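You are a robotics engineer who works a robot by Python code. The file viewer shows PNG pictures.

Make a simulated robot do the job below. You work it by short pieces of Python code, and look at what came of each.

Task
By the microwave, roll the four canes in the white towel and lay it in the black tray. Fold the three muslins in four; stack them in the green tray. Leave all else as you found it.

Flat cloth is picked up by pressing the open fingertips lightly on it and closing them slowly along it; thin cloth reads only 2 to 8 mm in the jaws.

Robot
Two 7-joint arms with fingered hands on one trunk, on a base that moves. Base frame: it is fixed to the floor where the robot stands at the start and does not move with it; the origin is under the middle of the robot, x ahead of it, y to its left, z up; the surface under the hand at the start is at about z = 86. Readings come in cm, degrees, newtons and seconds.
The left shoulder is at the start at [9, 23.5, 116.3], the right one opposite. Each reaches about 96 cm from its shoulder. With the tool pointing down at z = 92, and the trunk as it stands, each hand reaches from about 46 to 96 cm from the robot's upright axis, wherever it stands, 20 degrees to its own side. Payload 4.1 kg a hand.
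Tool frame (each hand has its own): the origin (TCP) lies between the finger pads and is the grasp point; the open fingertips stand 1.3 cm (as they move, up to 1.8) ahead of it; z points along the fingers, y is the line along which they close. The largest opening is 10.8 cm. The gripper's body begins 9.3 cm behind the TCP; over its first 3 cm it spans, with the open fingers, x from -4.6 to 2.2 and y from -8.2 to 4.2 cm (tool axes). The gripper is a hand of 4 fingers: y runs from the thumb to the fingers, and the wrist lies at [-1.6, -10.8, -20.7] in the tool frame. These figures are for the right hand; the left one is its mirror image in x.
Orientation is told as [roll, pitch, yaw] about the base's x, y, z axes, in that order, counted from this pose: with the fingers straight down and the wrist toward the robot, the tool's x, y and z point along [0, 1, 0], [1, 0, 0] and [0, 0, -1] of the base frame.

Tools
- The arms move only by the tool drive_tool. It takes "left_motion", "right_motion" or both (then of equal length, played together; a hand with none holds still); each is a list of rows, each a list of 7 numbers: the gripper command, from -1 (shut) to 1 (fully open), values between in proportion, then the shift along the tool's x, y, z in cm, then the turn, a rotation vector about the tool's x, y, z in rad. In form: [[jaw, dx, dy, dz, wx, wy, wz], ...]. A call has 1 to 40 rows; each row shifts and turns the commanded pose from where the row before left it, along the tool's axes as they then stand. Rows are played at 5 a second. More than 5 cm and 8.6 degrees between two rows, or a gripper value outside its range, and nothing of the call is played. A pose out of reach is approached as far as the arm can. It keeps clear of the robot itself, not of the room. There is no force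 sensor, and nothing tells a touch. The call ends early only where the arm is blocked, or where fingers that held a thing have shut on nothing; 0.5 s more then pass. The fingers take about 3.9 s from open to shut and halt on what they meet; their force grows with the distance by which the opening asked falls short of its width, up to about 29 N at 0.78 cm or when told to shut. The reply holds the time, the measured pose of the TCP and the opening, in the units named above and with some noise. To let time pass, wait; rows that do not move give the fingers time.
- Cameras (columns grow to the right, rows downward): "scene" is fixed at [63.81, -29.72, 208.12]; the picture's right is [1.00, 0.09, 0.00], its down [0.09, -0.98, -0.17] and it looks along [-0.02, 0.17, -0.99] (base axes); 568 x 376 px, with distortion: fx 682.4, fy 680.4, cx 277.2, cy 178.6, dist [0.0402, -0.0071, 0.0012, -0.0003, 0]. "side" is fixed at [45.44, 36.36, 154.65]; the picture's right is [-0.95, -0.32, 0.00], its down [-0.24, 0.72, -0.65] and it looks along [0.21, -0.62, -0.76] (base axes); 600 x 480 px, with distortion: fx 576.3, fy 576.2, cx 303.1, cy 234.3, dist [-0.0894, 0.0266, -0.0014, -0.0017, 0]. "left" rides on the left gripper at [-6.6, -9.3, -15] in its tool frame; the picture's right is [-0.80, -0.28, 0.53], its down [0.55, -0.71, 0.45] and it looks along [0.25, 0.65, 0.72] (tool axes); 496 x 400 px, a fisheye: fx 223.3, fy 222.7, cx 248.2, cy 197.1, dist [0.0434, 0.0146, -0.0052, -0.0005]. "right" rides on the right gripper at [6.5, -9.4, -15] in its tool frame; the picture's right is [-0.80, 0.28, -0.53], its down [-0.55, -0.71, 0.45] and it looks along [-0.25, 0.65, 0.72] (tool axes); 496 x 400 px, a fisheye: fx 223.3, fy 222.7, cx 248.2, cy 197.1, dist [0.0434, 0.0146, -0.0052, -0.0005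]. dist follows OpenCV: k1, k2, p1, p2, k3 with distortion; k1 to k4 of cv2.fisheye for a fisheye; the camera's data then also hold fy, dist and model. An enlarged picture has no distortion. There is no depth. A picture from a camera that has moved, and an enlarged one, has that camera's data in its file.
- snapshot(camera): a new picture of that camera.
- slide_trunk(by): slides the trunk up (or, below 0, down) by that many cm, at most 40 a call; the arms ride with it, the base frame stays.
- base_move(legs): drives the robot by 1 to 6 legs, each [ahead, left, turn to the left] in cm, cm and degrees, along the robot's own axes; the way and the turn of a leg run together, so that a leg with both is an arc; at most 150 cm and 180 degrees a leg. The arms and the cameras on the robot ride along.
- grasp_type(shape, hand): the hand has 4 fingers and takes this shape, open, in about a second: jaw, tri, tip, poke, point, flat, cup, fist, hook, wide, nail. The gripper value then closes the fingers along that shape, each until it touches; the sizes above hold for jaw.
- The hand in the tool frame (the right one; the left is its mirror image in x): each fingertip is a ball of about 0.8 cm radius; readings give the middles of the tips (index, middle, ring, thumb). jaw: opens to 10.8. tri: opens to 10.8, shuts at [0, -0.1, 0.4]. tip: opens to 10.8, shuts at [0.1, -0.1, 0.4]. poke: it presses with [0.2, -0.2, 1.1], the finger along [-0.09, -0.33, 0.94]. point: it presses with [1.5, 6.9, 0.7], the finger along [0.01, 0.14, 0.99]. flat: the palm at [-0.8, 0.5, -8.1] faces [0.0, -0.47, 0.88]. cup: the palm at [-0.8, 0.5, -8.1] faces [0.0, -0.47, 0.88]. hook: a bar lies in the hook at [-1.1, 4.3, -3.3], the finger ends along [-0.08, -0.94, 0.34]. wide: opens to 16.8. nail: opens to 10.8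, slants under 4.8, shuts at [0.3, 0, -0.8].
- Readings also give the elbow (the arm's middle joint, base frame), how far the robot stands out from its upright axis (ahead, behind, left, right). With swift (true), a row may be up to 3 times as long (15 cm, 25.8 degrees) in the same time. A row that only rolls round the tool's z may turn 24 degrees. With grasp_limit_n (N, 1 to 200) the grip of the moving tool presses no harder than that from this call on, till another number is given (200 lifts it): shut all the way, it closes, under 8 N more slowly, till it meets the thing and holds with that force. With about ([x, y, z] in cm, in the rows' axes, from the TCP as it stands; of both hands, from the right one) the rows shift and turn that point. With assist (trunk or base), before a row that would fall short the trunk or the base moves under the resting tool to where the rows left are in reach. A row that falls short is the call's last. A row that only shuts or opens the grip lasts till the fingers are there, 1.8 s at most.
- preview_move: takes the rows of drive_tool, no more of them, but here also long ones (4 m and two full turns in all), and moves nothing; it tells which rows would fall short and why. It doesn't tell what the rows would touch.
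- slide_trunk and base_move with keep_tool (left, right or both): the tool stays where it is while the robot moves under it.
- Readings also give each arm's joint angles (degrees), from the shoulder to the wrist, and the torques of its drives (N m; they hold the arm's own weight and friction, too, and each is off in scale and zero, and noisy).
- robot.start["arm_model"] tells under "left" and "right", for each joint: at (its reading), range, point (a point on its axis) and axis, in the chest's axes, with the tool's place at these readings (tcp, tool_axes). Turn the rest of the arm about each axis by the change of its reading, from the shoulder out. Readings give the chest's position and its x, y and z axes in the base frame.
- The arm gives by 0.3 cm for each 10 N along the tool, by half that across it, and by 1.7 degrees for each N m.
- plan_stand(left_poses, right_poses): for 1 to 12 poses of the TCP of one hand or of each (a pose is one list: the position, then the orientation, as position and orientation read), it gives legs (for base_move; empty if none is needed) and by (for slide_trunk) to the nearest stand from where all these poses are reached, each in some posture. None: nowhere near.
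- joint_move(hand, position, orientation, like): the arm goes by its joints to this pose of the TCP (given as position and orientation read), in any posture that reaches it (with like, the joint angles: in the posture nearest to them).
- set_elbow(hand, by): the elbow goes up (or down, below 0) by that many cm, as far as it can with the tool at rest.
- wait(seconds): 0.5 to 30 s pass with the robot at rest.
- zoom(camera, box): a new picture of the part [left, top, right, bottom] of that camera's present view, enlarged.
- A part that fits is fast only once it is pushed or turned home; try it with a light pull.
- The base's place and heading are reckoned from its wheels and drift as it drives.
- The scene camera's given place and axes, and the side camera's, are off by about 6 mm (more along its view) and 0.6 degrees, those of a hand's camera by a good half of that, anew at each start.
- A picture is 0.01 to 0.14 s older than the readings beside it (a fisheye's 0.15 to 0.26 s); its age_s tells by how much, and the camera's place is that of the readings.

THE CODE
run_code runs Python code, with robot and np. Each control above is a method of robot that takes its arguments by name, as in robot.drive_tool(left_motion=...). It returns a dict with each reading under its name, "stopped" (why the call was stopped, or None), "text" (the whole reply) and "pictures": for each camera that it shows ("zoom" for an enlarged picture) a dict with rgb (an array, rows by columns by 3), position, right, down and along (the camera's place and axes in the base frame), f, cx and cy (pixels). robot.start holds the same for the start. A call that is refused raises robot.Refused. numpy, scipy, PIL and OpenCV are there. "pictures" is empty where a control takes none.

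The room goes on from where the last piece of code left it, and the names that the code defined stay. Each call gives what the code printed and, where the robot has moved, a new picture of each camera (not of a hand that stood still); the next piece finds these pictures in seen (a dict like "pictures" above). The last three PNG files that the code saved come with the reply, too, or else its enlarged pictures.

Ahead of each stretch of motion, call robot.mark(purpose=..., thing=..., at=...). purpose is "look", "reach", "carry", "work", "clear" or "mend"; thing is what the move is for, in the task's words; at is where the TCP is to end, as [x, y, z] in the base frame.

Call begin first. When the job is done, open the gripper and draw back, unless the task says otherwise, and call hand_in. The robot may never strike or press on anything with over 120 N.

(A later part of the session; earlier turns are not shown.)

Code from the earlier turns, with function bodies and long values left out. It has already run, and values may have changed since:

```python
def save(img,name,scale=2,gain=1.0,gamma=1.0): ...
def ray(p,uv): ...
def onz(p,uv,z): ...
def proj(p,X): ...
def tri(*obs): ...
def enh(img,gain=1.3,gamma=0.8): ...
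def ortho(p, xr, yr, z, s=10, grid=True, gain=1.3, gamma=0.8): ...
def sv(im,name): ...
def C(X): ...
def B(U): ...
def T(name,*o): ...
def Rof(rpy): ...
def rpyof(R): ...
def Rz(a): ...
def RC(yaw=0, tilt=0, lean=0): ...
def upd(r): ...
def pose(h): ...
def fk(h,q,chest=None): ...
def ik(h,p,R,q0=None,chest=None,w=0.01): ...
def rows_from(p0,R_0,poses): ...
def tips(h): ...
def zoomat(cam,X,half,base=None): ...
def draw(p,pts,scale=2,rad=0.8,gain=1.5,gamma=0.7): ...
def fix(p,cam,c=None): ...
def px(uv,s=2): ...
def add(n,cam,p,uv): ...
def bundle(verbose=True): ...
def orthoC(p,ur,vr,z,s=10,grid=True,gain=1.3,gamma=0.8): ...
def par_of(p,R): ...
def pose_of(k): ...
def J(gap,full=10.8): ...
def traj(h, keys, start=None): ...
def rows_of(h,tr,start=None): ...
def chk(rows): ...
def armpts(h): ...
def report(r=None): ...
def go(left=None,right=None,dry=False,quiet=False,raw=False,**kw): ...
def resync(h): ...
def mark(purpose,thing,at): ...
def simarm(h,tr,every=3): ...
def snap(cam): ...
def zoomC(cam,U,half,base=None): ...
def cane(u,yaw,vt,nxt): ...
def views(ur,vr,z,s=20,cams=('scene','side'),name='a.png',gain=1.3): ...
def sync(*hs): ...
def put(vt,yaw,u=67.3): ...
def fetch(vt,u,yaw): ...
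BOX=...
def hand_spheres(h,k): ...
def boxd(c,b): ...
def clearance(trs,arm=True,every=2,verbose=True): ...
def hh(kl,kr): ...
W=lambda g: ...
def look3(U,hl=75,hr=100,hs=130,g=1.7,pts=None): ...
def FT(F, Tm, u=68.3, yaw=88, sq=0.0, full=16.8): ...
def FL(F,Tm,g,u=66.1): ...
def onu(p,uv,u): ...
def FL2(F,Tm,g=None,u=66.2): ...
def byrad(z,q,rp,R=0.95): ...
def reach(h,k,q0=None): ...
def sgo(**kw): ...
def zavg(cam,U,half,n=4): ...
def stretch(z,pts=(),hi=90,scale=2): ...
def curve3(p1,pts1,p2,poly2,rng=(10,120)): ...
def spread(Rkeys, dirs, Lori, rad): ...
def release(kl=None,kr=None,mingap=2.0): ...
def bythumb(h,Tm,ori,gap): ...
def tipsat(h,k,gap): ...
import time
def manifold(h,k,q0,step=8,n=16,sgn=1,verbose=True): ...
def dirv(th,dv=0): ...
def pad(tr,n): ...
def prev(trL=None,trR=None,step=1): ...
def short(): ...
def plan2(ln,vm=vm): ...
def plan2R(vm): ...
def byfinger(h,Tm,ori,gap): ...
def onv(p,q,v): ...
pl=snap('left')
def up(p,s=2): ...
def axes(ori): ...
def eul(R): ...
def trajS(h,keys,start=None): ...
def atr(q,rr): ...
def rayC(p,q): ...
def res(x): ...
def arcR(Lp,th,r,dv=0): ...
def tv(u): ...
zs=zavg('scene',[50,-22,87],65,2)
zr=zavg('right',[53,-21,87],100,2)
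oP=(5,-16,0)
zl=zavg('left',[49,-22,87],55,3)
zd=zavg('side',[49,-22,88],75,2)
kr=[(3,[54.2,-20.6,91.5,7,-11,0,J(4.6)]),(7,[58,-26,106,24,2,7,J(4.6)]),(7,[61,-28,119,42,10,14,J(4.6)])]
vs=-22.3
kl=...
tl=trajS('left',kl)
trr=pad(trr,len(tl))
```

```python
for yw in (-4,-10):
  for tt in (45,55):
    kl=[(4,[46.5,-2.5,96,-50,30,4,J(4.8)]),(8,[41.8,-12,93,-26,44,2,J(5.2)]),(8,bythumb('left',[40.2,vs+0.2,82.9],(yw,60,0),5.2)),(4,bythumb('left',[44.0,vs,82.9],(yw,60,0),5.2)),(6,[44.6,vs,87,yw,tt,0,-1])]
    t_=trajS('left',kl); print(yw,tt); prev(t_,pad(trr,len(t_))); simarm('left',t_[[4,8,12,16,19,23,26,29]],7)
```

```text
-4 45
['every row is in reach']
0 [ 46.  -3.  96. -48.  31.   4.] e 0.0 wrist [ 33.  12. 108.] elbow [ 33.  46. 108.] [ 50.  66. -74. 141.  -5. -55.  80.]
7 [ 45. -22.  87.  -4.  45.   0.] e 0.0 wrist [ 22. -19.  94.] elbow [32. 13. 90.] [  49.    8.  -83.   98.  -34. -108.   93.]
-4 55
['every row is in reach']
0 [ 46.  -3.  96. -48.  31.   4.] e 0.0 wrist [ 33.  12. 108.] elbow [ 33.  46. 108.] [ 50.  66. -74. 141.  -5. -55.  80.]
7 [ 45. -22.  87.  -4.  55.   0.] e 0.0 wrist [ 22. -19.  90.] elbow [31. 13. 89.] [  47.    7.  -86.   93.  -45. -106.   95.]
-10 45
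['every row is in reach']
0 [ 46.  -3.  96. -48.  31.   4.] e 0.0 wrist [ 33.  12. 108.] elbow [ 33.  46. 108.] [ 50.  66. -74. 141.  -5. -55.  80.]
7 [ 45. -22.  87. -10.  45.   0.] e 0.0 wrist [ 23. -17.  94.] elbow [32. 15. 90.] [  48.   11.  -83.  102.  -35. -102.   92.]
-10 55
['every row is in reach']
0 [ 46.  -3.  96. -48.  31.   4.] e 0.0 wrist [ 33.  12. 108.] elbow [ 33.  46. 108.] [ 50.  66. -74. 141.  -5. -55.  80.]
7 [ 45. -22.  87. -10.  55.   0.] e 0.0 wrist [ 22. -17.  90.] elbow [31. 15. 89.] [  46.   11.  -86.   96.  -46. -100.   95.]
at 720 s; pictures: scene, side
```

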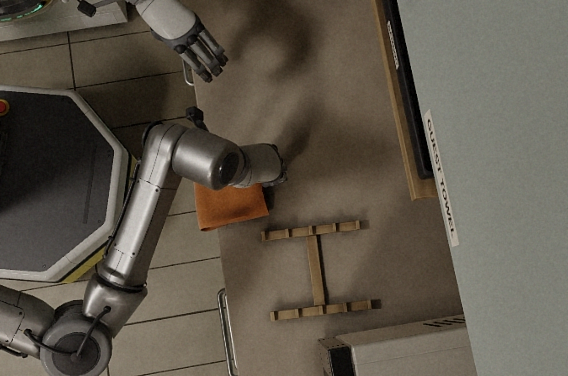

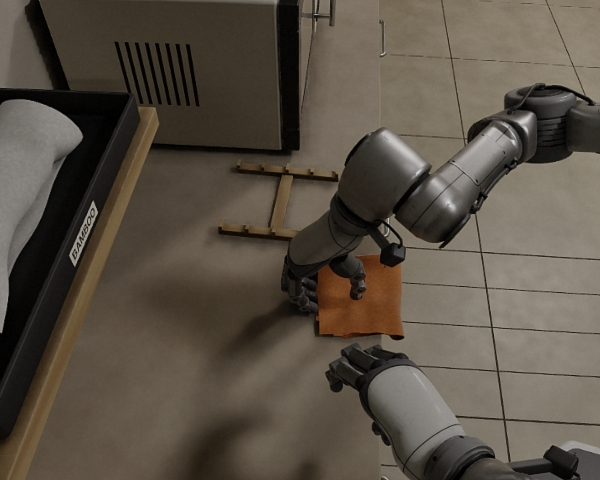

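```python
yw=-2
kl=[(4,[46.5,-2.5,96,-50,30,4,J(4.8)]),(8,[41.8,-12,93,-24,44,2,J(5.2)]),(8,bythumb('left',[40.2,vs+0.1,82.8],(yw,62,0),5.2))]
tl=trajS('left',kl)
if prev(tl,trr):
    mark('reach','orange muslin',tl[-1,:3])
    sgo(left=tl,right=trr,raw=True); short(); print(C(tips('left')).round(1))
    zl=zavg('left',[44,-22,85.5],95,3); sv(stretch(zl,hi=140),'a.png')
    zd=zavg('side',[47,-22,87],70,2); sv(stretch(zd,hi=160),'b.png')
    zr=zavg('right',[88,25,112],26,6); sv(stretch(zr,hi=140),'c.png')
```

```text
['every row is in reach']
t 724.8 wall 8.0 stopped None
left [ 41.5 -22.5  85.9  -2.2  61.9   0.2] err [-0.04  0.02 -0.13 -0.2  -0.1   0.2 ] gap 5.14 elbow [22. 13. 82.] q [30.9, 1.0, -75.9, 86.3, -69.9, -95.6, 88.6]
right [ 61.  -28.1 118.9  41.9  10.   13.8] err [-0.04 -0.07 -0.08 -0.1  -0.   -0.2 ] gap 4.54 elbow [ 26. -46. 118.] q [80.6, 38.9, -25.9, 72.2, 92.4, -86.5, -3.9]
[]
[[ 43.4 -23.5  88.6]
 [ 43.4 -21.7  88.6]
 [ 43.2 -19.8  88.8]
 [ 40.2 -22.1  82.8]]
at 725 s; pictures: scene, right, left, side, a.png, b.png, c.png
```

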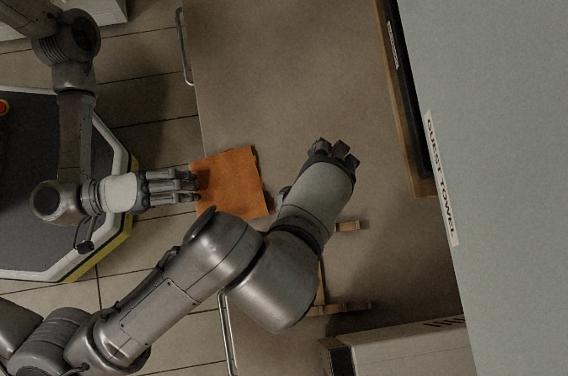

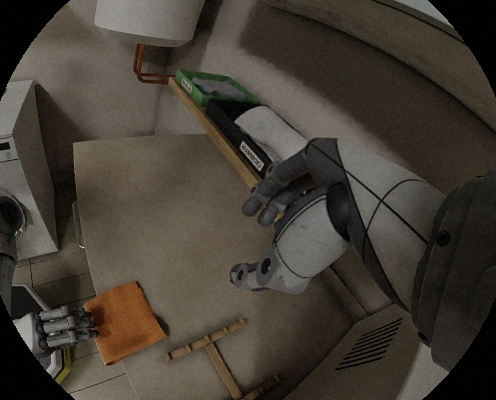

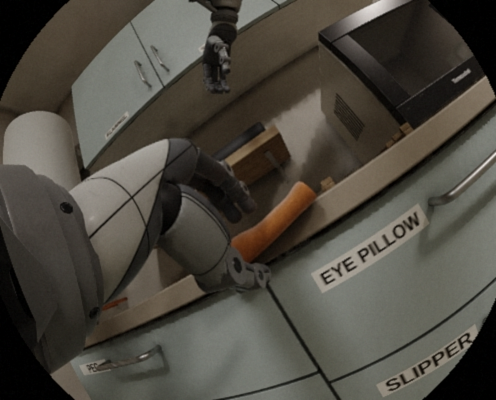

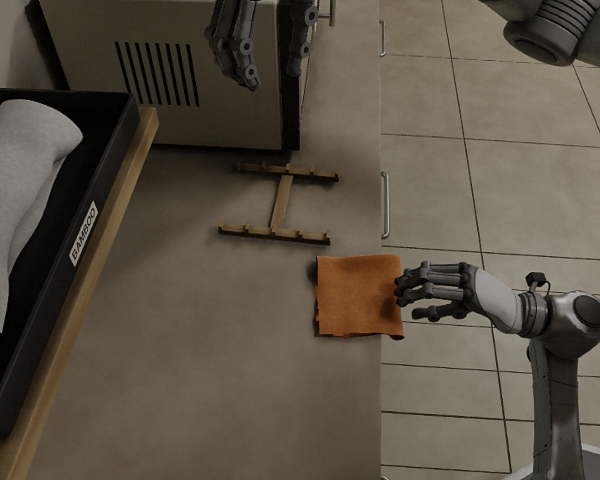

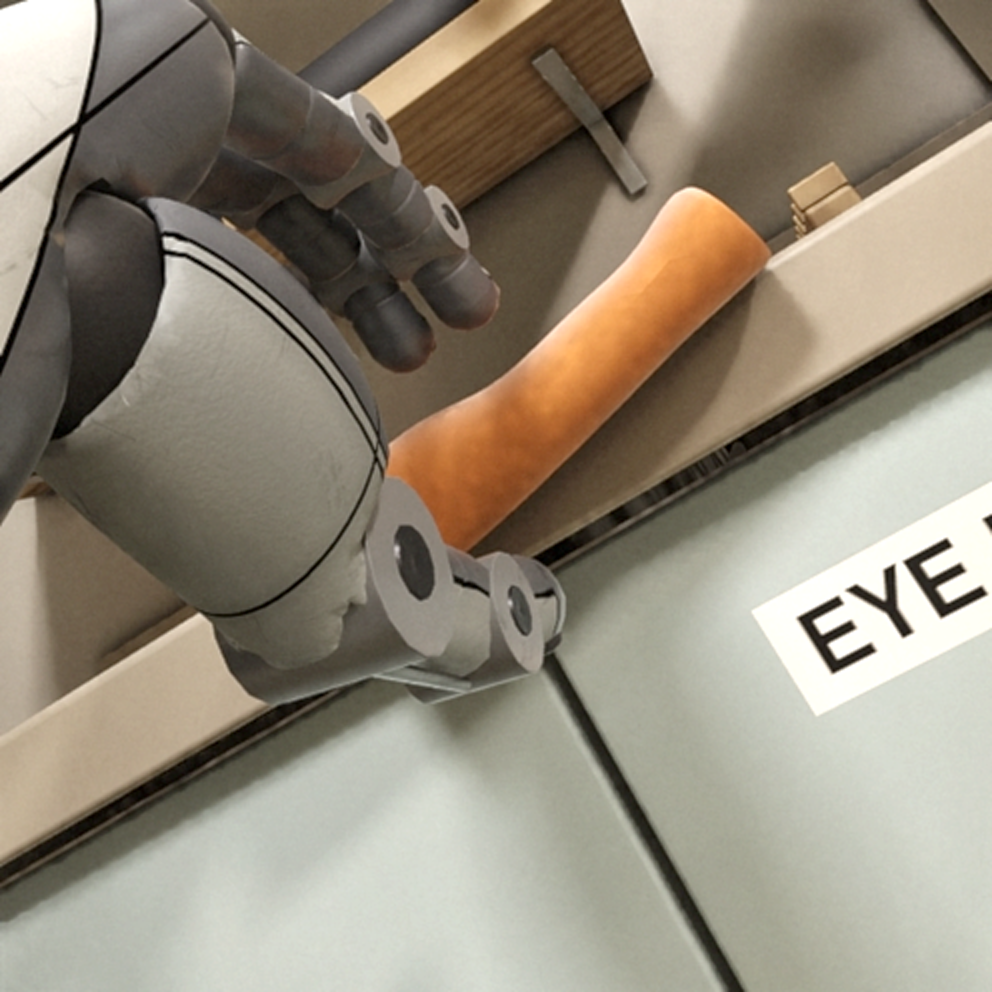

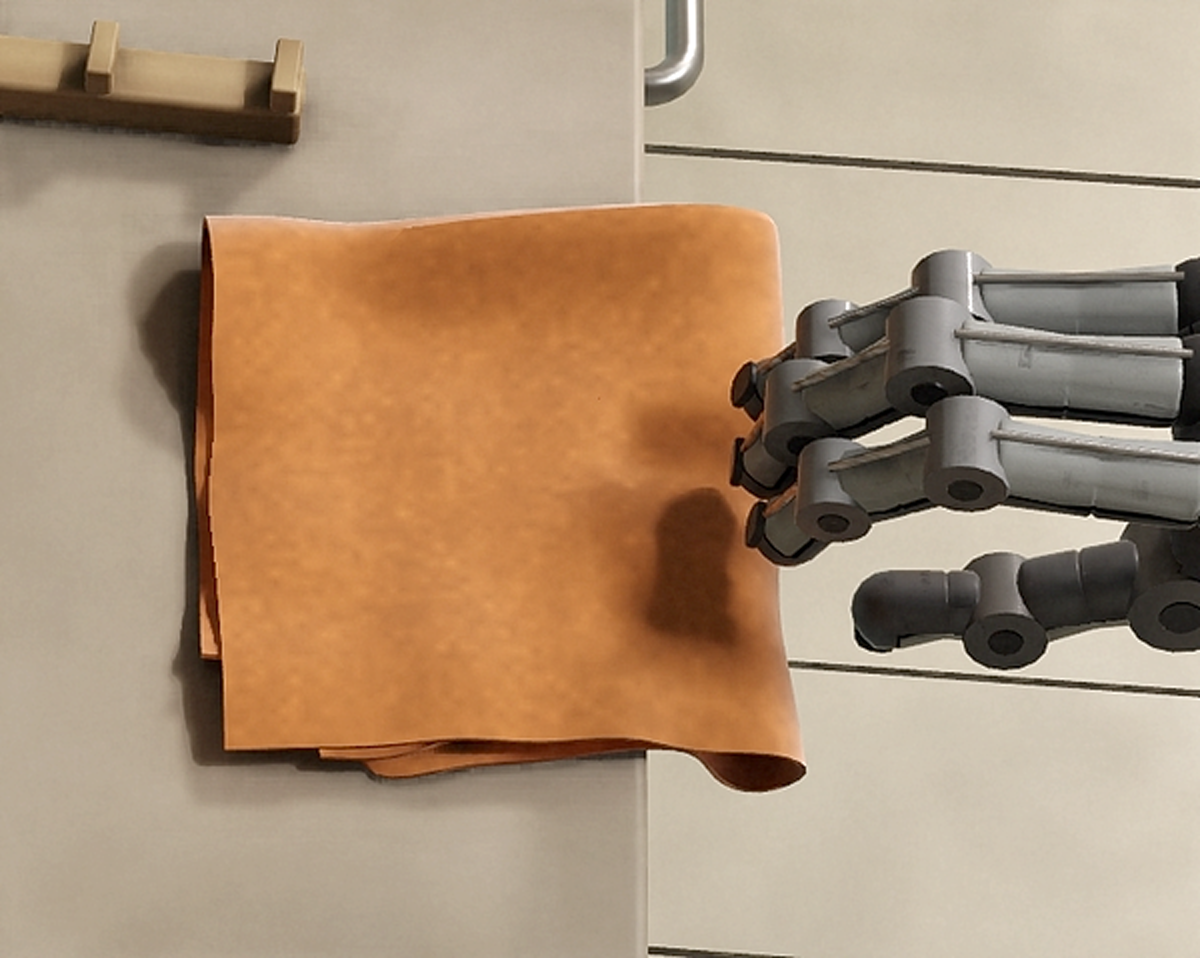

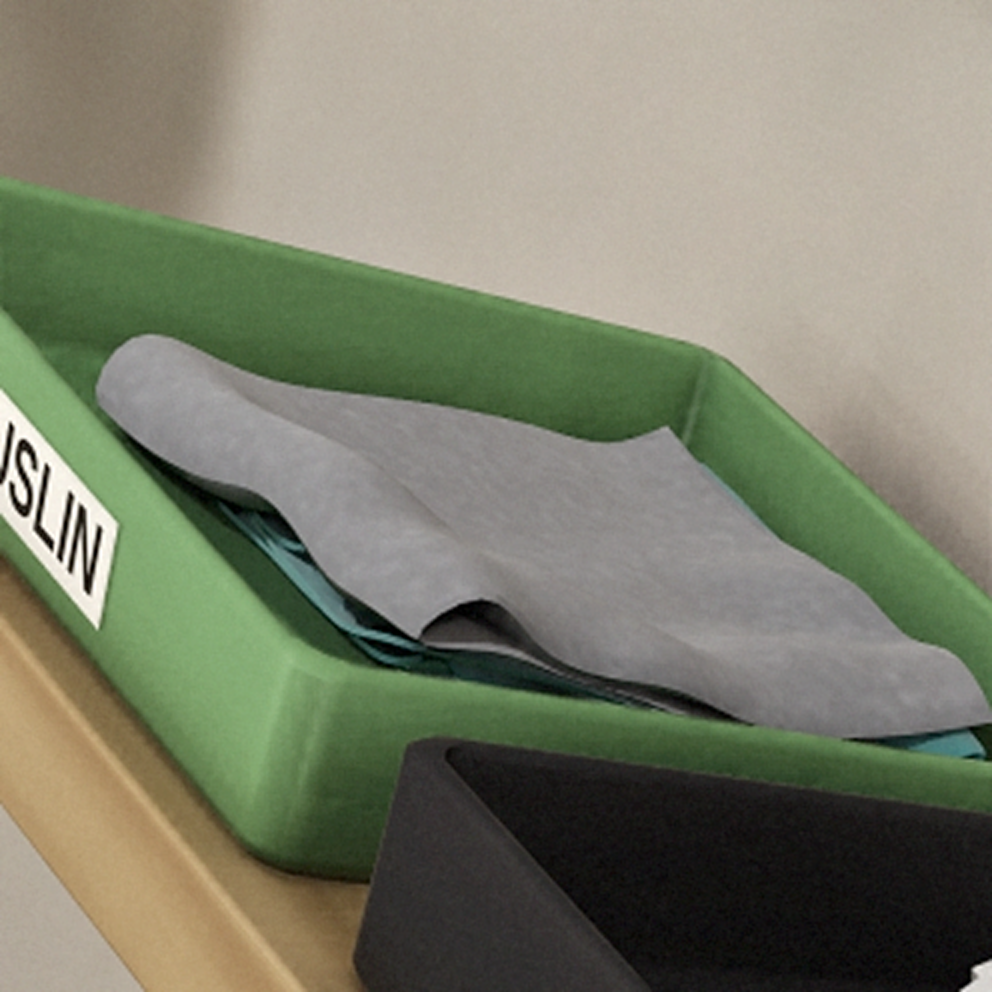

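```python
for q in [(420,420),(495,383),(560,322),(640,240),(690,188)]: print('top',[onu(zl,px(q)[None],u).round(1) for u in (43.8,45)])
for q in [(470,548),(540,482),(610,410),(690,330),(768,258)]: print('under',[onu(zl,px(q)[None],u).round(1) for u in (43.6,)])
for q in [(778,240),(782,400),(779,590),(805,770)]: print('spine',C(onz(zd,px(q)[None],85.6)).round(1))
for q in [(207,216),(225,749),(201,658),(320,757)]: print('end',C(onz(zd,px(q)[None],86.6)).round(1))
zT=zr
T('grey far-left',(zT,px((667,428))),(pl,px((503,482))))
T('grey far-right',(zT,px((990,720))),(pl,px((628,400))))
T('grey near-right',(zT,px((420,640))),(pl,px((687,491))))
T('grey near-left',(zT,px((100,385))),(pl,px((518,602))))
T('tray FL',(zT,px((712,350))),(pl,px((468,480))))
T('tray NR',(zT,px((300,660))),(pl,px((788,470))))
```

```text
top [array([ 43.8, -20.9,  87.1]), array([ 45. , -20.4,  87.2])]
top [array([ 43.8, -22.8,  86.8]), array([ 45. , -22.5,  86.9])]
top [array([ 43.8, -24.8,  87.2]), array([ 45. , -24.6,  87.3])]
top [array([ 43.8, -27.2,  87.8]), array([ 45. , -27.1,  88. ])]
top [array([ 43.8, -28.7,  88. ]), array([ 45. , -28.7,  88.2])]
under [array([ 43.6, -20.5,  83.9])]
under [array([ 43.6, -22.7,  84.4])]
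under [array([ 43.6, -24.9,  85. ])]
under [array([ 43.6, -27. ,  85.4])]
under [array([ 43.6, -29.3,  85.8])]
spine [[ 43.  -29.9  85.6]]
spine [[ 43.  -25.4  85.6]]
spine [[ 43.1 -20.5  85.6]]
spine [[ 42.7 -16.3  85.6]]
end [[ 55.8 -28.6  86.6]]
end [[ 54.4 -15.1  86.6]]
end [[ 55.  -17.2  86.6]]
end [[ 52.5 -15.1  86.6]]
grey far-left [ 84.69  52.84 112.77] ctr [ 94.8   31.28 112.77] [0.12, 0.12]
grey far-right [ 88.42  41.05 112.59] ctr [ 95.63  18.94 112.59] [0.1, 0.1]
grey near-right [ 75.61  37.6  112.44] ctr [ 82.36  18.62 112.44] [0.1, 0.1]
grey near-left [ 72.09  48.88 111.64] ctr [ 81.62  30.42 111.64] [0.24, 0.24]
tray FL [ 86.87  57.29 113.33] ctr [ 97.97  35.09 113.33] [0.05, 0.05]
tray NR [ 72.24  32.27 113.72] ctr [ 77.83  14.24 113.72] [0.34, 0.34]
at 725 s; pictures: none, as the robot has not moved
```

```python
vs=-22.2
kl=[(5,bythumb('left',[44.3,vs,82.8],(yw,60,0),5.2)),(4,bythumb('left',[44.3,vs,84.4],(yw,57,0),3.0)),(4,bythumb('left',[44.35,vs,85.8],(yw,54,0),1.2)),(3,bythumb('left',[44.5,vs,86.7],(yw,52,0),0)),(4,bythumb('left',[44.5,vs,86.7],(yw,52,0),0))]
tl=trajS('left',kl); print([tipsat('left',k,g)[1].round(1) for (_,k),g in zip(kl,(5.2,3,1.2,0))])
if prev(tl):
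    mark('reach','orange muslin',tl[-1,:3])
    sgo(left=tl,raw=True,grasp_limit_n=12); short(); print(C(tips('left')).round(1))
    zl=zavg('left',[44,-22,87],85,3); sv(stretch(zl,hi=140),'a.png')
    zd=zavg('side',[47,-22,87],70,2); sv(stretch(zd,hi=160),'b.png')
    zr=zavg('right',[47,-22,87],55,3); sv(stretch(zr,hi=140),'c.png')
```

```text
[array([ 47.8, -21.6,  88.6]), array([ 46.9, -21.4,  88.2]), array([ 46.1, -21.2,  88. ]), array([ 45.6, -21.1,  87.9])]
['every row is in reach']
t 729.3 wall 21.3 stopped None
left [ 44.8 -22.2  87.5  -2.3  52.2   0.2] err [-0.03 -0.04 -0.06 -0.3   0.2   0.2 ] gap 0.0 elbow [23. 13. 83.] q [32.2, 1.0, -69.2, 91.9, -59.7, -93.2, 81.1]
right [ 60.9 -28.  119.   41.9  10.   13.8] err [-0.11 -0.01  0.02 -0.1  -0.   -0.2 ] gap 4.54 elbow [ 26. -46. 118.] q [80.6, 38.9, -25.9, 72.4, 92.4, -86.5, -3.7]
[]
[[ 45.4 -23.1  87.5]
 [ 45.5 -21.4  87.3]
 [ 45.  -19.5  87.6]
 [ 44.3 -22.2  86.1]]
at 729 s; pictures: scene, left, side, a.png, b.png, c.png
```

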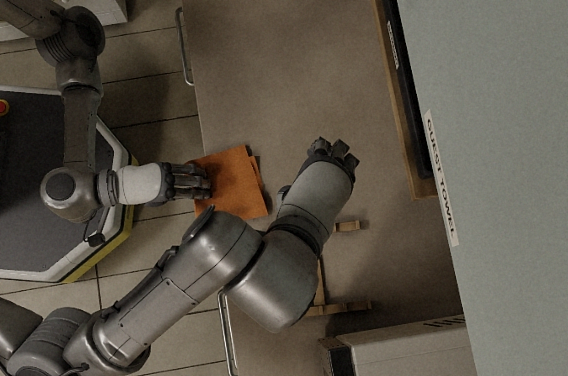

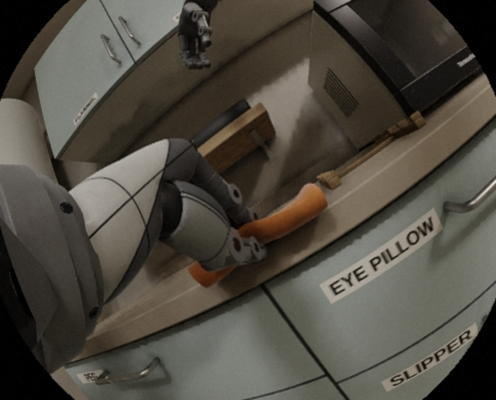

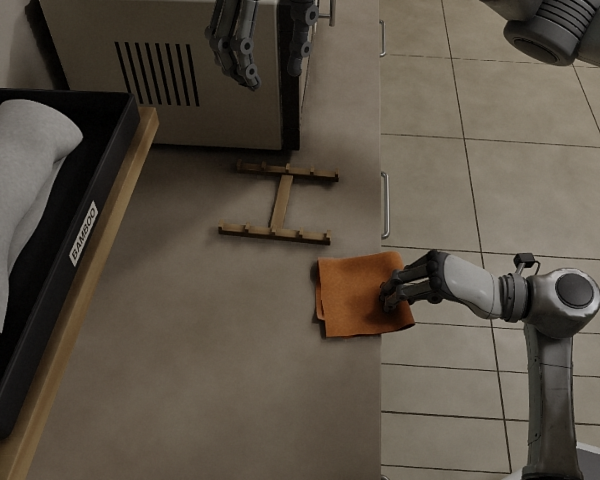

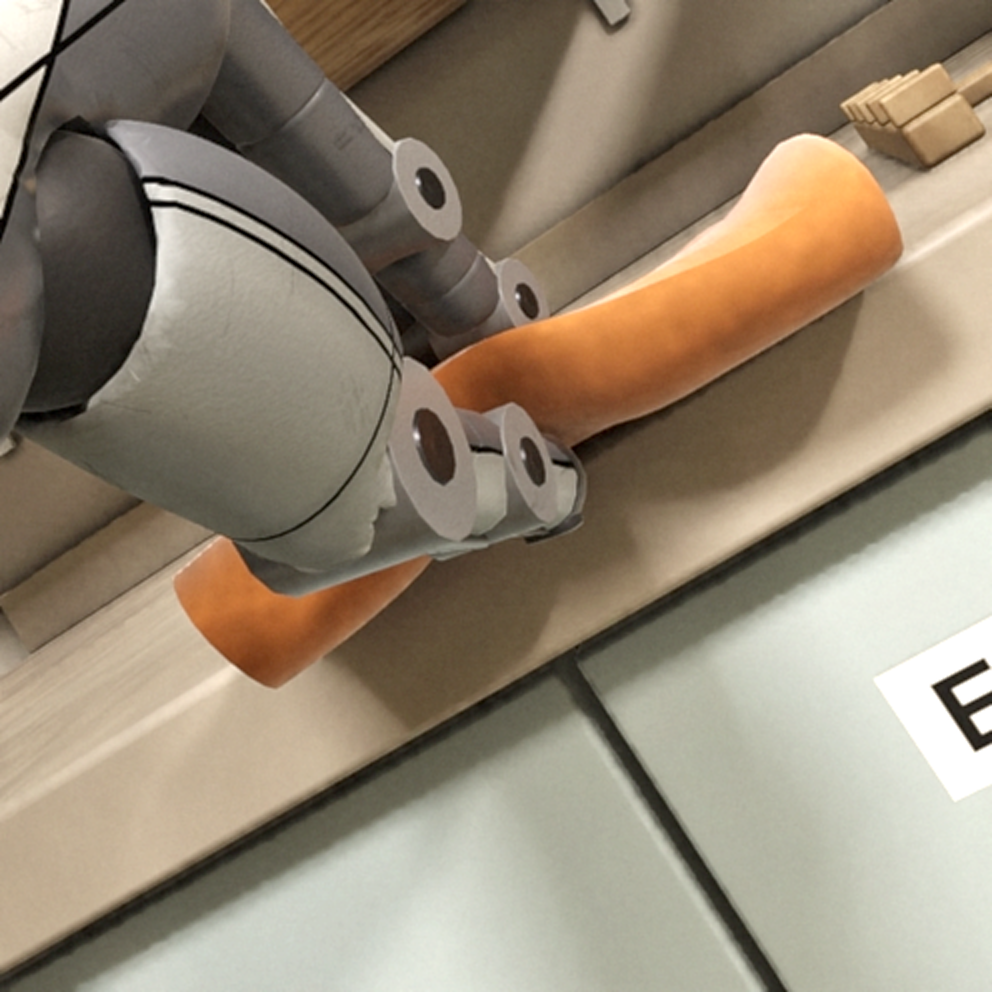

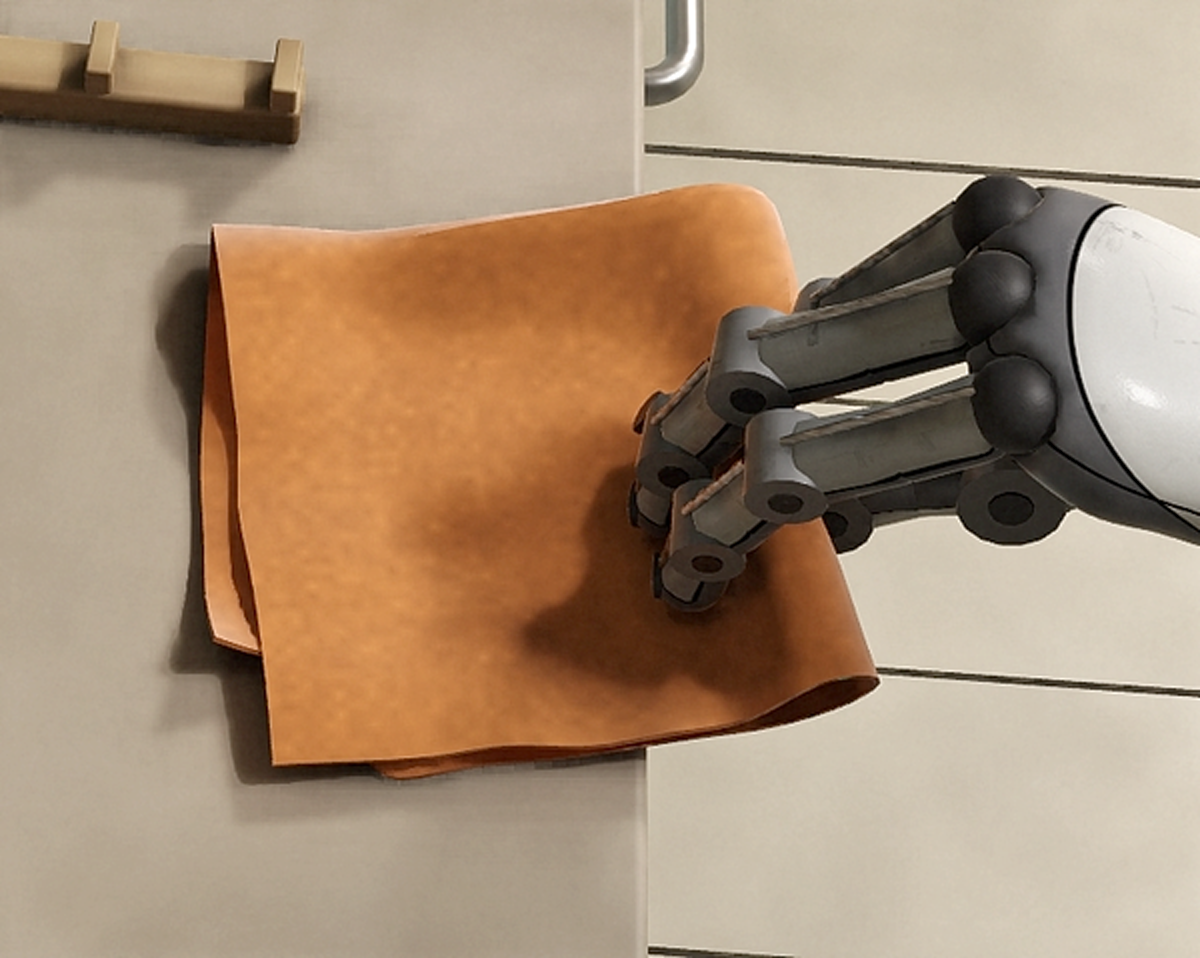

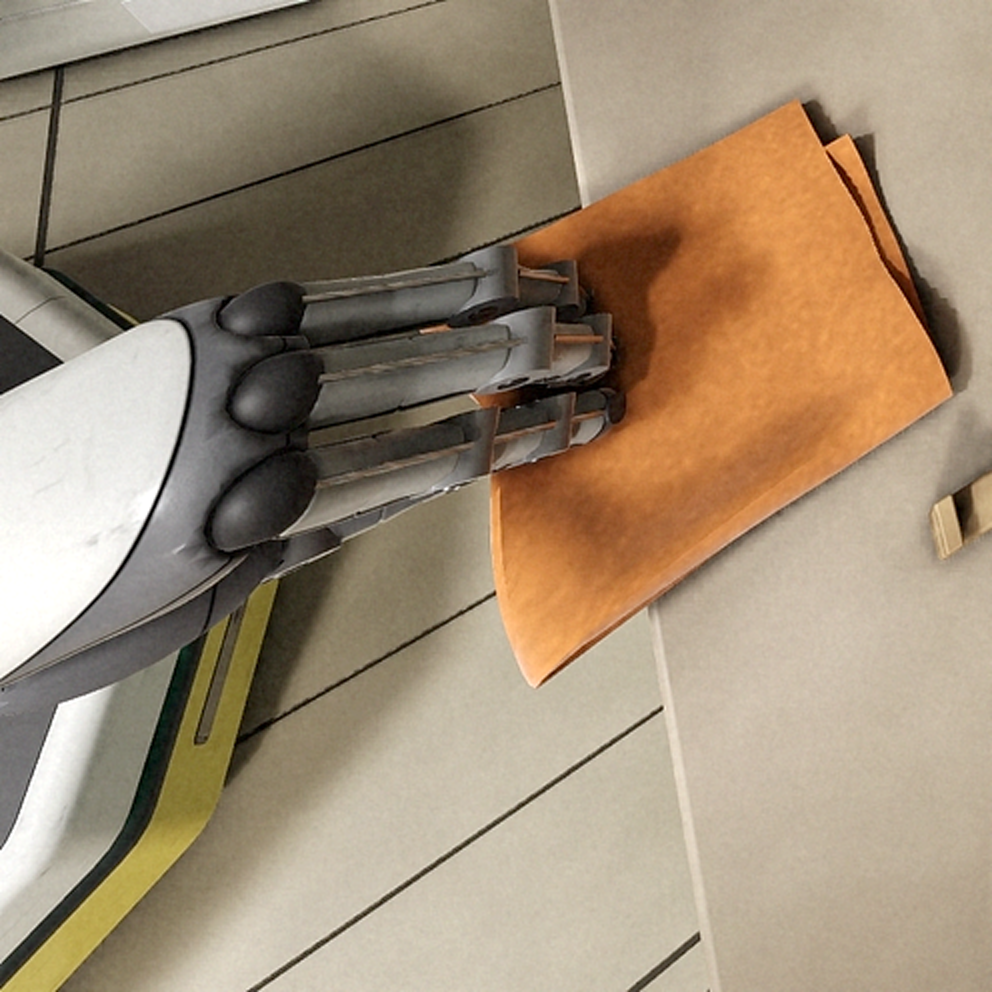

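```python
vt=25.2
kl=[(4,[45.4,-21.5,92,-2,52,0,-1]),(5,[50,-12,102,-3,48,0,-1]),(7,[59,6,114,-5,37,0,-1]),(7,[70,23,125.5,-7,30,0,-1]),(4,[80,vt,125.6,-7,42,0,-1]),(5,[91,vt,124.8,-7,58,0,-1]),(4,[98,vt,124,-7,58,0,-1])]
tl=trajS('left',kl); print(chk(rows_of('left',tl))); ok=prev(tl); BOX.pop('orange',None); clearance({'left':tl}); simarm('left',tl,4)
```

```text
(np.float64(3.93), np.float64(4.22))
['every row is in reach']
close: {('left', 'cab'): (3.7, 24, 1)} hands (20.8, 6, (np.int64(10), np.int64(12)))
0 [ 45. -22.  88.  -2.  52.  -0.] e 0.0 wrist [ 22. -20.  92.] elbow [23. 12. 83.] [ 33.   1. -69.  92. -59. -93.  81.]
4 [ 46. -21.  94.  -2.  52.   0.] e 0.0 wrist [ 23. -18.  98.] elbow [25. 12. 84.] [ 36.   2. -65.  99. -56. -95.  73.]
8 [ 50. -12. 102.  -3.  48.   0.] e 0.0 wrist [ 28.  -9. 108.] elbow [29. 17. 87.] [ 39.  10. -53. 118. -44. -98.  58.]
12 [ 55.  -2. 109.  -4.  42.   0.] e 0.0 wrist [ 33.   1. 117.] elbow [34. 21. 90.] [  43.   19.  -36.  129.  -23. -102.   46.]
16 [ 60.   9. 116.  -5.  36.   0.] e 0.0 wrist [ 40.  12. 126.] elbow [37. 27. 96.] [  48.   29.  -14.  129.    2. -104.   37.]
20 [ 66.  20. 124.  -6.  32.   0.] e 0.0 wrist [ 46.  24. 136.] elbow [ 39.  32. 103.] [  55.   39.    3.  116.   21. -102.   26.]
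24 [ 75.  25. 126.  -7.  35.  -0.] e 0.0 wrist [ 54.  29. 136.] elbow [ 40.  33. 106.] [ 58.  42.   5.  99.  24. -86.  18.]
28 [ 85.  25. 125.  -7.  50.   0.] e 0.0 wrist [ 62.  30. 130.] elbow [ 40.  31. 105.] [ 58.  38.   4.  82.  18. -57.  13.]
32 [ 93.  25. 125.  -7.  58.  -0.] e 0.0 wrist [ 70.  30. 126.] elbow [ 42.  28. 108.] [ 65.  36.   3.  59.  18. -32.   7.]
35 [ 98.  25. 124.  -7.  58.   0.] e 0.0 wrist [ 75.  30. 126.] elbow [ 43.  25. 115.] [ 76.  36.  -3.  36.  28. -20.  -2.]
at 729 s; pictures: scene, side
```

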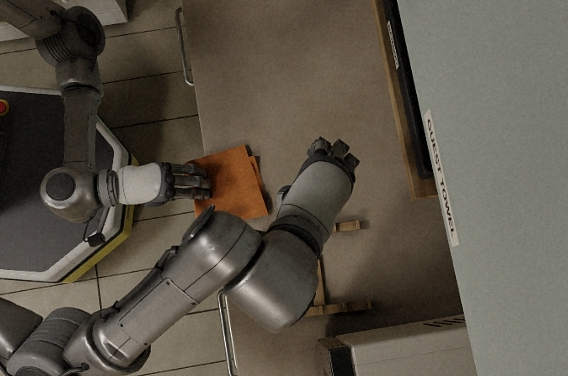

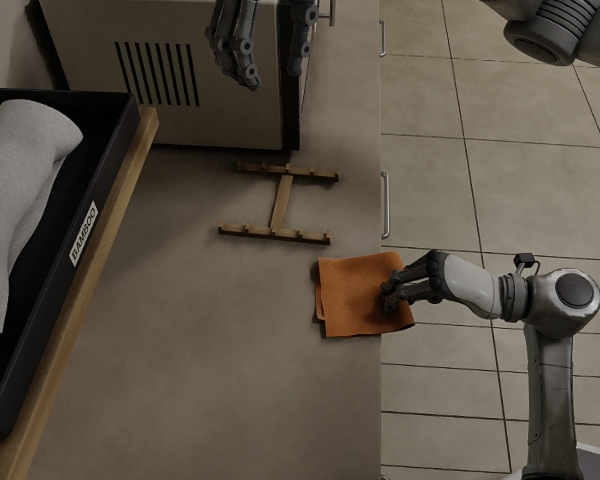

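```python
tl=trajS('left',kl[:-1])
mark('carry','orange muslin',[85,vt,115.9])
sgo(left=tl,raw=True); short(); time.sleep(2)
zr=zavg('right',[92,25,118],40,5); sv(stretch(zr,hi=130),'a.png')
zl=zavg('left',[93,25,118],110,3); sv(stretch(zl,hi=130),'b.png')
```

```text
t 737.0 wall 57.2 stopped None
left [ 90.9  25.2 124.6  -6.9  58.    0. ] err [-0.05  0.05 -0.17  0.1   0.    0.  ] gap 0.0 elbow [ 41.  28. 105.] q [60.8, 35.1, 5.1, 68.6, 16.1, -38.1, 9.0]
right [ 61.  -27.8 119.   41.9  10.   13.7] err [-0.05  0.16  0.03 -0.1  -0.   -0.3 ] gap 4.54 elbow [ 26. -46. 118.] q [80.5, 39.1, -25.8, 72.8, 92.5, -86.5, -3.5]
[]
at 738 s; pictures: scene, left, side, a.png, b.png
```

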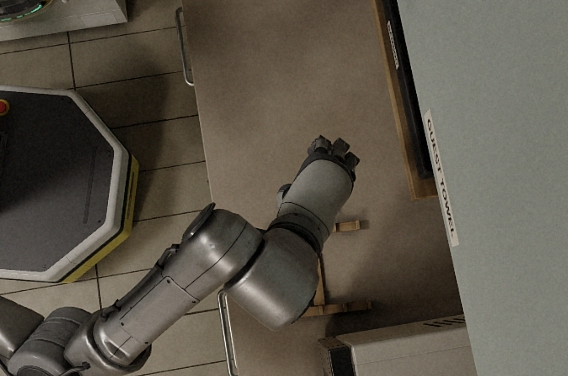

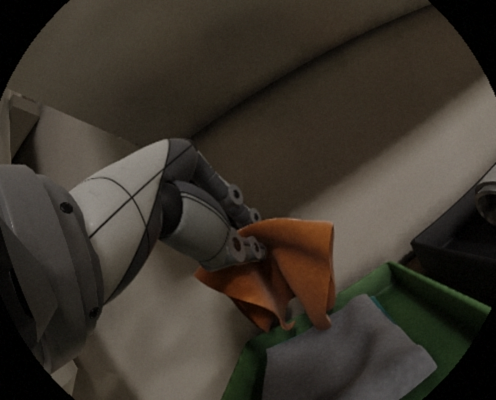

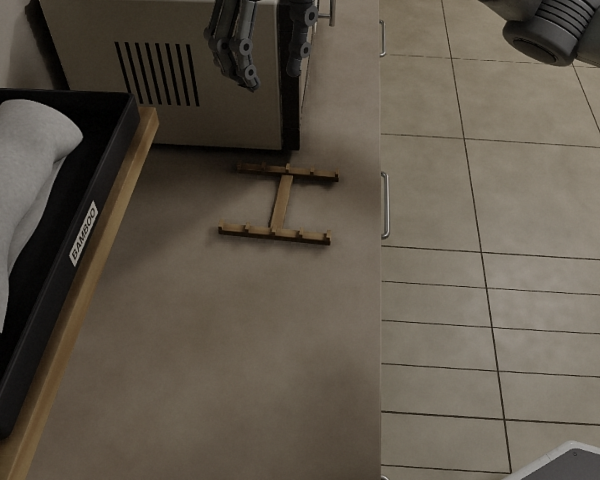

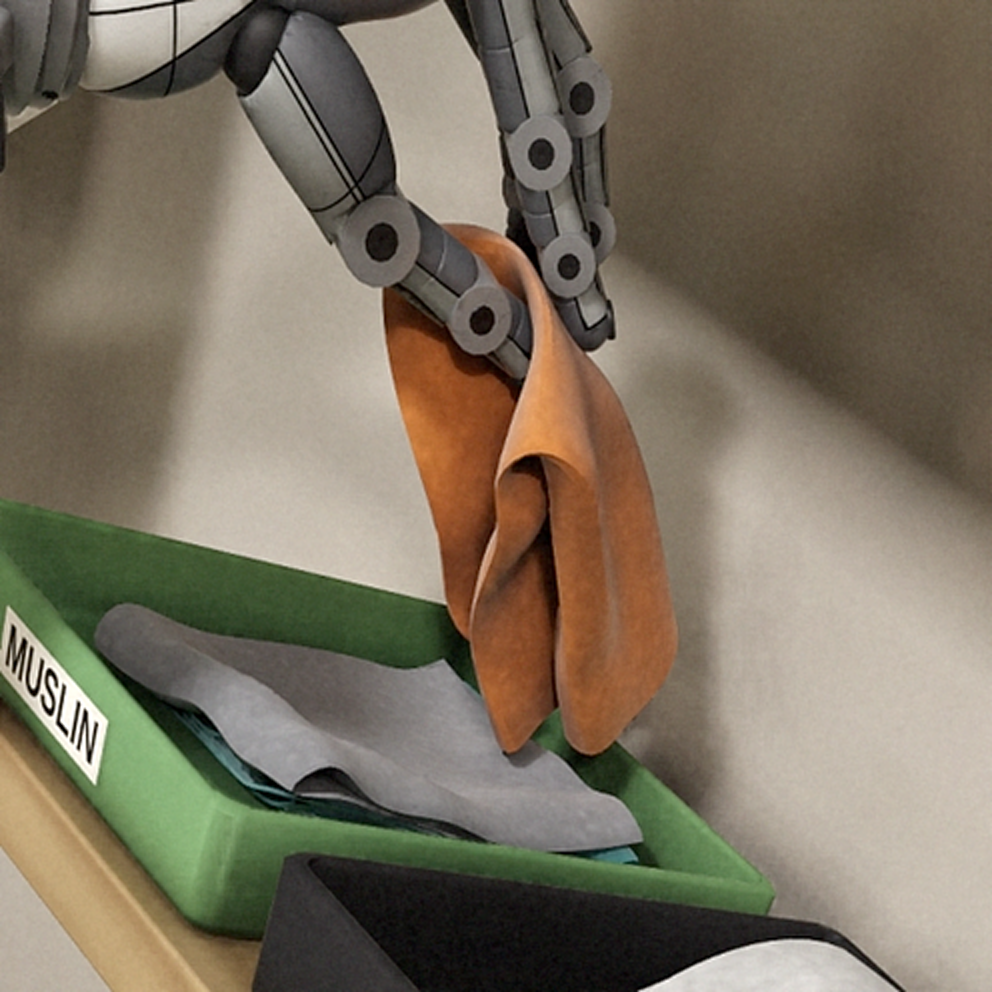

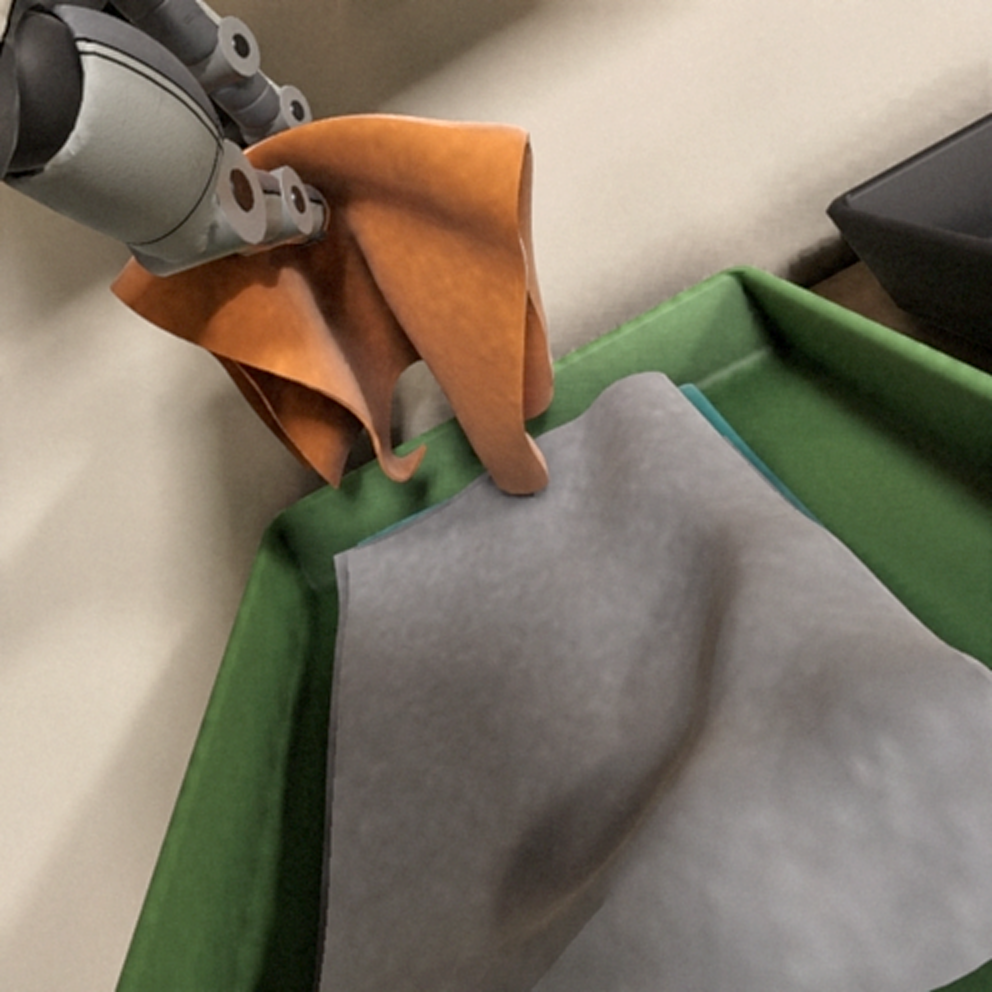

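```python
T('low right',(zr,px((510,752))),(zl,px((522,493))))
T('up right',(zr,px((593,755))),(zl,px((538,416))))
T('spine right',(zr,px((535,455))),(zl,px((526,130))))
T('spine left',(zr,px((386,292))),(zl,px((112,290))))
T('low left',(zr,px((466,638))),(zl,px((400,481))))
T('up mid',(zr,px((678,650))),(zl,px((415,362))))
for q in [(425,445),(400,481),(335,487),(375,435),(415,362),(450,400)]:
    print(q,[C(onz(zl,px(q)[None],z)).round(1)[0] for z in (114.5,115.5,116.5)])
print(C(tips('left')).round(1))
```

```text
low right [ 85.1   45.98 112.42] ctr [ 93.57  24.52 112.42] [0.06, 0.06]
up right [ 87.5   45.   113.26] ctr [ 95.67  23.   113.26] [0.18, 0.18]
spine right [ 80.26  39.12 122.29] ctr [ 87.24  19.   122.29] [0.12, 0.12]
spine left [ 78.43  49.96 123.52] ctr [ 88.03  29.96 123.52] [0.75, 0.75]
low left [ 83.52  48.57 114.72] ctr [ 92.65  27.41 114.72] [0.01, 0.01]
up mid [ 91.37  49.66 115.52] ctr [100.53  26.61 115.52] [0.66, 0.66]
(425, 445) [array([ 94.4,  26.6, 114.5]), array([ 92.1,  26. , 115.5]), array([ 89.8,  25.4, 116.5])]
(400, 481) [array([ 93.1,  27.5, 114.5]), array([ 90.9,  26.9, 115.5]), array([ 88.8,  26.2, 116.5])]
(335, 487) [array([ 94.8,  30.2, 114.5]), array([ 92.5,  29.2, 115.5]), array([ 90.1,  28.3, 116.5])]
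(375, 435) [array([ 96.9,  28.7, 114.5]), array([ 94.4,  27.9, 115.5]), array([ 91.8,  27.1, 116.5])]
(415, 362) [array([101.5,  26.8, 114.5]), array([ 98.5,  26.2, 115.5]), array([ 95.5,  25.6, 116.5])]
(450, 400) [array([ 96.4,  25.5, 114.5]), array([ 94. ,  25. , 115.5]), array([ 91.5,  24.6, 116.5])]
[[ 91.3  24.2 124.5]
 [ 91.7  26.  124.5]
 [ 91.4  27.9 124.7]
 [ 90.7  25.2 123.2]]
at 738 s; pictures: none, as the robot has not moved
```

```python
kl=[(3,[88.5,vt,127,-7,57,0,-1]),(5,[79,vt,127.3,-7,44,0,-1]),(5,[73,vt,124.5,-7,28,0,-1]),(3,[73,vt,122,-7,22,0,-1])]
tl=trajS('left',kl); print(chk(rows_of('left',tl))); ok=prev(tl); clearance({'left':tl},every=1); simarm('left',tl,3)
kw=[(4,[79,vt,121.3,-7,24,0,-1]),(4,[85,vt,119.3,-7,25,0,-1]),(3,[88,vt,116.8,-7,22,0,-1]),(3,[90.3,vt,115.1,-7,18,0,-1])]
t2=trajS('left',kl+kw); prev(t2); clearance({'left':t2},every=1); simarm('left',t2[16:],3)
```

```text
(np.float64(2.19), np.float64(3.47))
['every row is in reach']
close: {('left', 'cab'): (2.2, 8, 1)} hands (45.5, 5, (np.int64(10), np.int64(4)))
0 [ 91.  25. 125.  -7.  58.  -0.] e 0.0 wrist [ 68.  30. 127.] elbow [ 41.  28. 106.] [ 62.  35.   5.  68.  16. -39.   9.]
3 [ 87.  25. 127.  -7.  56.   0.] e 0.0 wrist [ 64.  30. 130.] elbow [ 41.  30. 105.] [ 60.  36.   5.  77.  16. -48.  11.]
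6 [ 81.  25. 127.  -7.  47.  -0.] e 0.0 wrist [ 59.  30. 133.] elbow [ 40.  32. 105.] [ 58.  39.   6.  90.  19. -68.  14.]
9 [ 76.  25. 127.  -7.  37.  -0.] e 0.0 wrist [ 55.  29. 136.] elbow [ 40.  33. 106.] [ 59.  41.   6.  97.  23. -84.  16.]
12 [ 73.  25. 124.  -7.  28.  -0.] e 0.0 wrist [ 54.  29. 138.] elbow [ 40.  33. 107.] [ 60.  42.   6.  99.  27. -95.  17.]
15 [ 73.  25. 122.  -7.  22.   0.] e 0.0 wrist [ 56.  29. 137.] elbow [ 40.  33. 107.] [ 60.  42.   5.  96.  28. -99.  17.]
['every row is in reach']
close: {('left', 'cab'): (1.7, 25, 9)} hands (45.2, 19, (np.int64(10), np.int64(4)))
0 [ 74.  25. 122.  -7.  23.  -0.] e 0.0 wrist [ 56.  29. 137.] elbow [ 41.  32. 107.] [ 60.  41.   5.  95.  27. -98.  16.]
3 [ 79.  25. 121.  -7.  24.  -0.] e 0.0 wrist [ 61.  29. 136.] elbow [ 41.  31. 108.] [ 63.  41.   3.  84.  26. -88.  13.]
6 [ 84.  25. 120.  -7.  25.   0.] e 0.0 wrist [ 66.  29. 134.] elbow [ 42.  30. 110.] [ 66.  40.   0.  72.  26. -79.  11.]
9 [ 87.  25. 118.  -7.  23.  -0.] e 0.0 wrist [ 69.  29. 132.] elbow [ 43.  29. 111.] [ 69.  39.  -2.  61.  26. -72.   8.]
12 [ 90.  25. 115.  -7.  19.   0.] e 0.0 wrist [ 73.  29. 132.] elbow [ 43.  26. 116.] [ 76.  38.  -6.  44.  29. -67.   4.]
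13 [ 90.  25. 115.  -7.  18.   0.] e 0.0 wrist [ 74.  29. 131.] elbow [ 43.  26. 117.] [ 78.  38.  -7.  40.  29. -66.   3.]
at 738 s; pictures: scene, side
```

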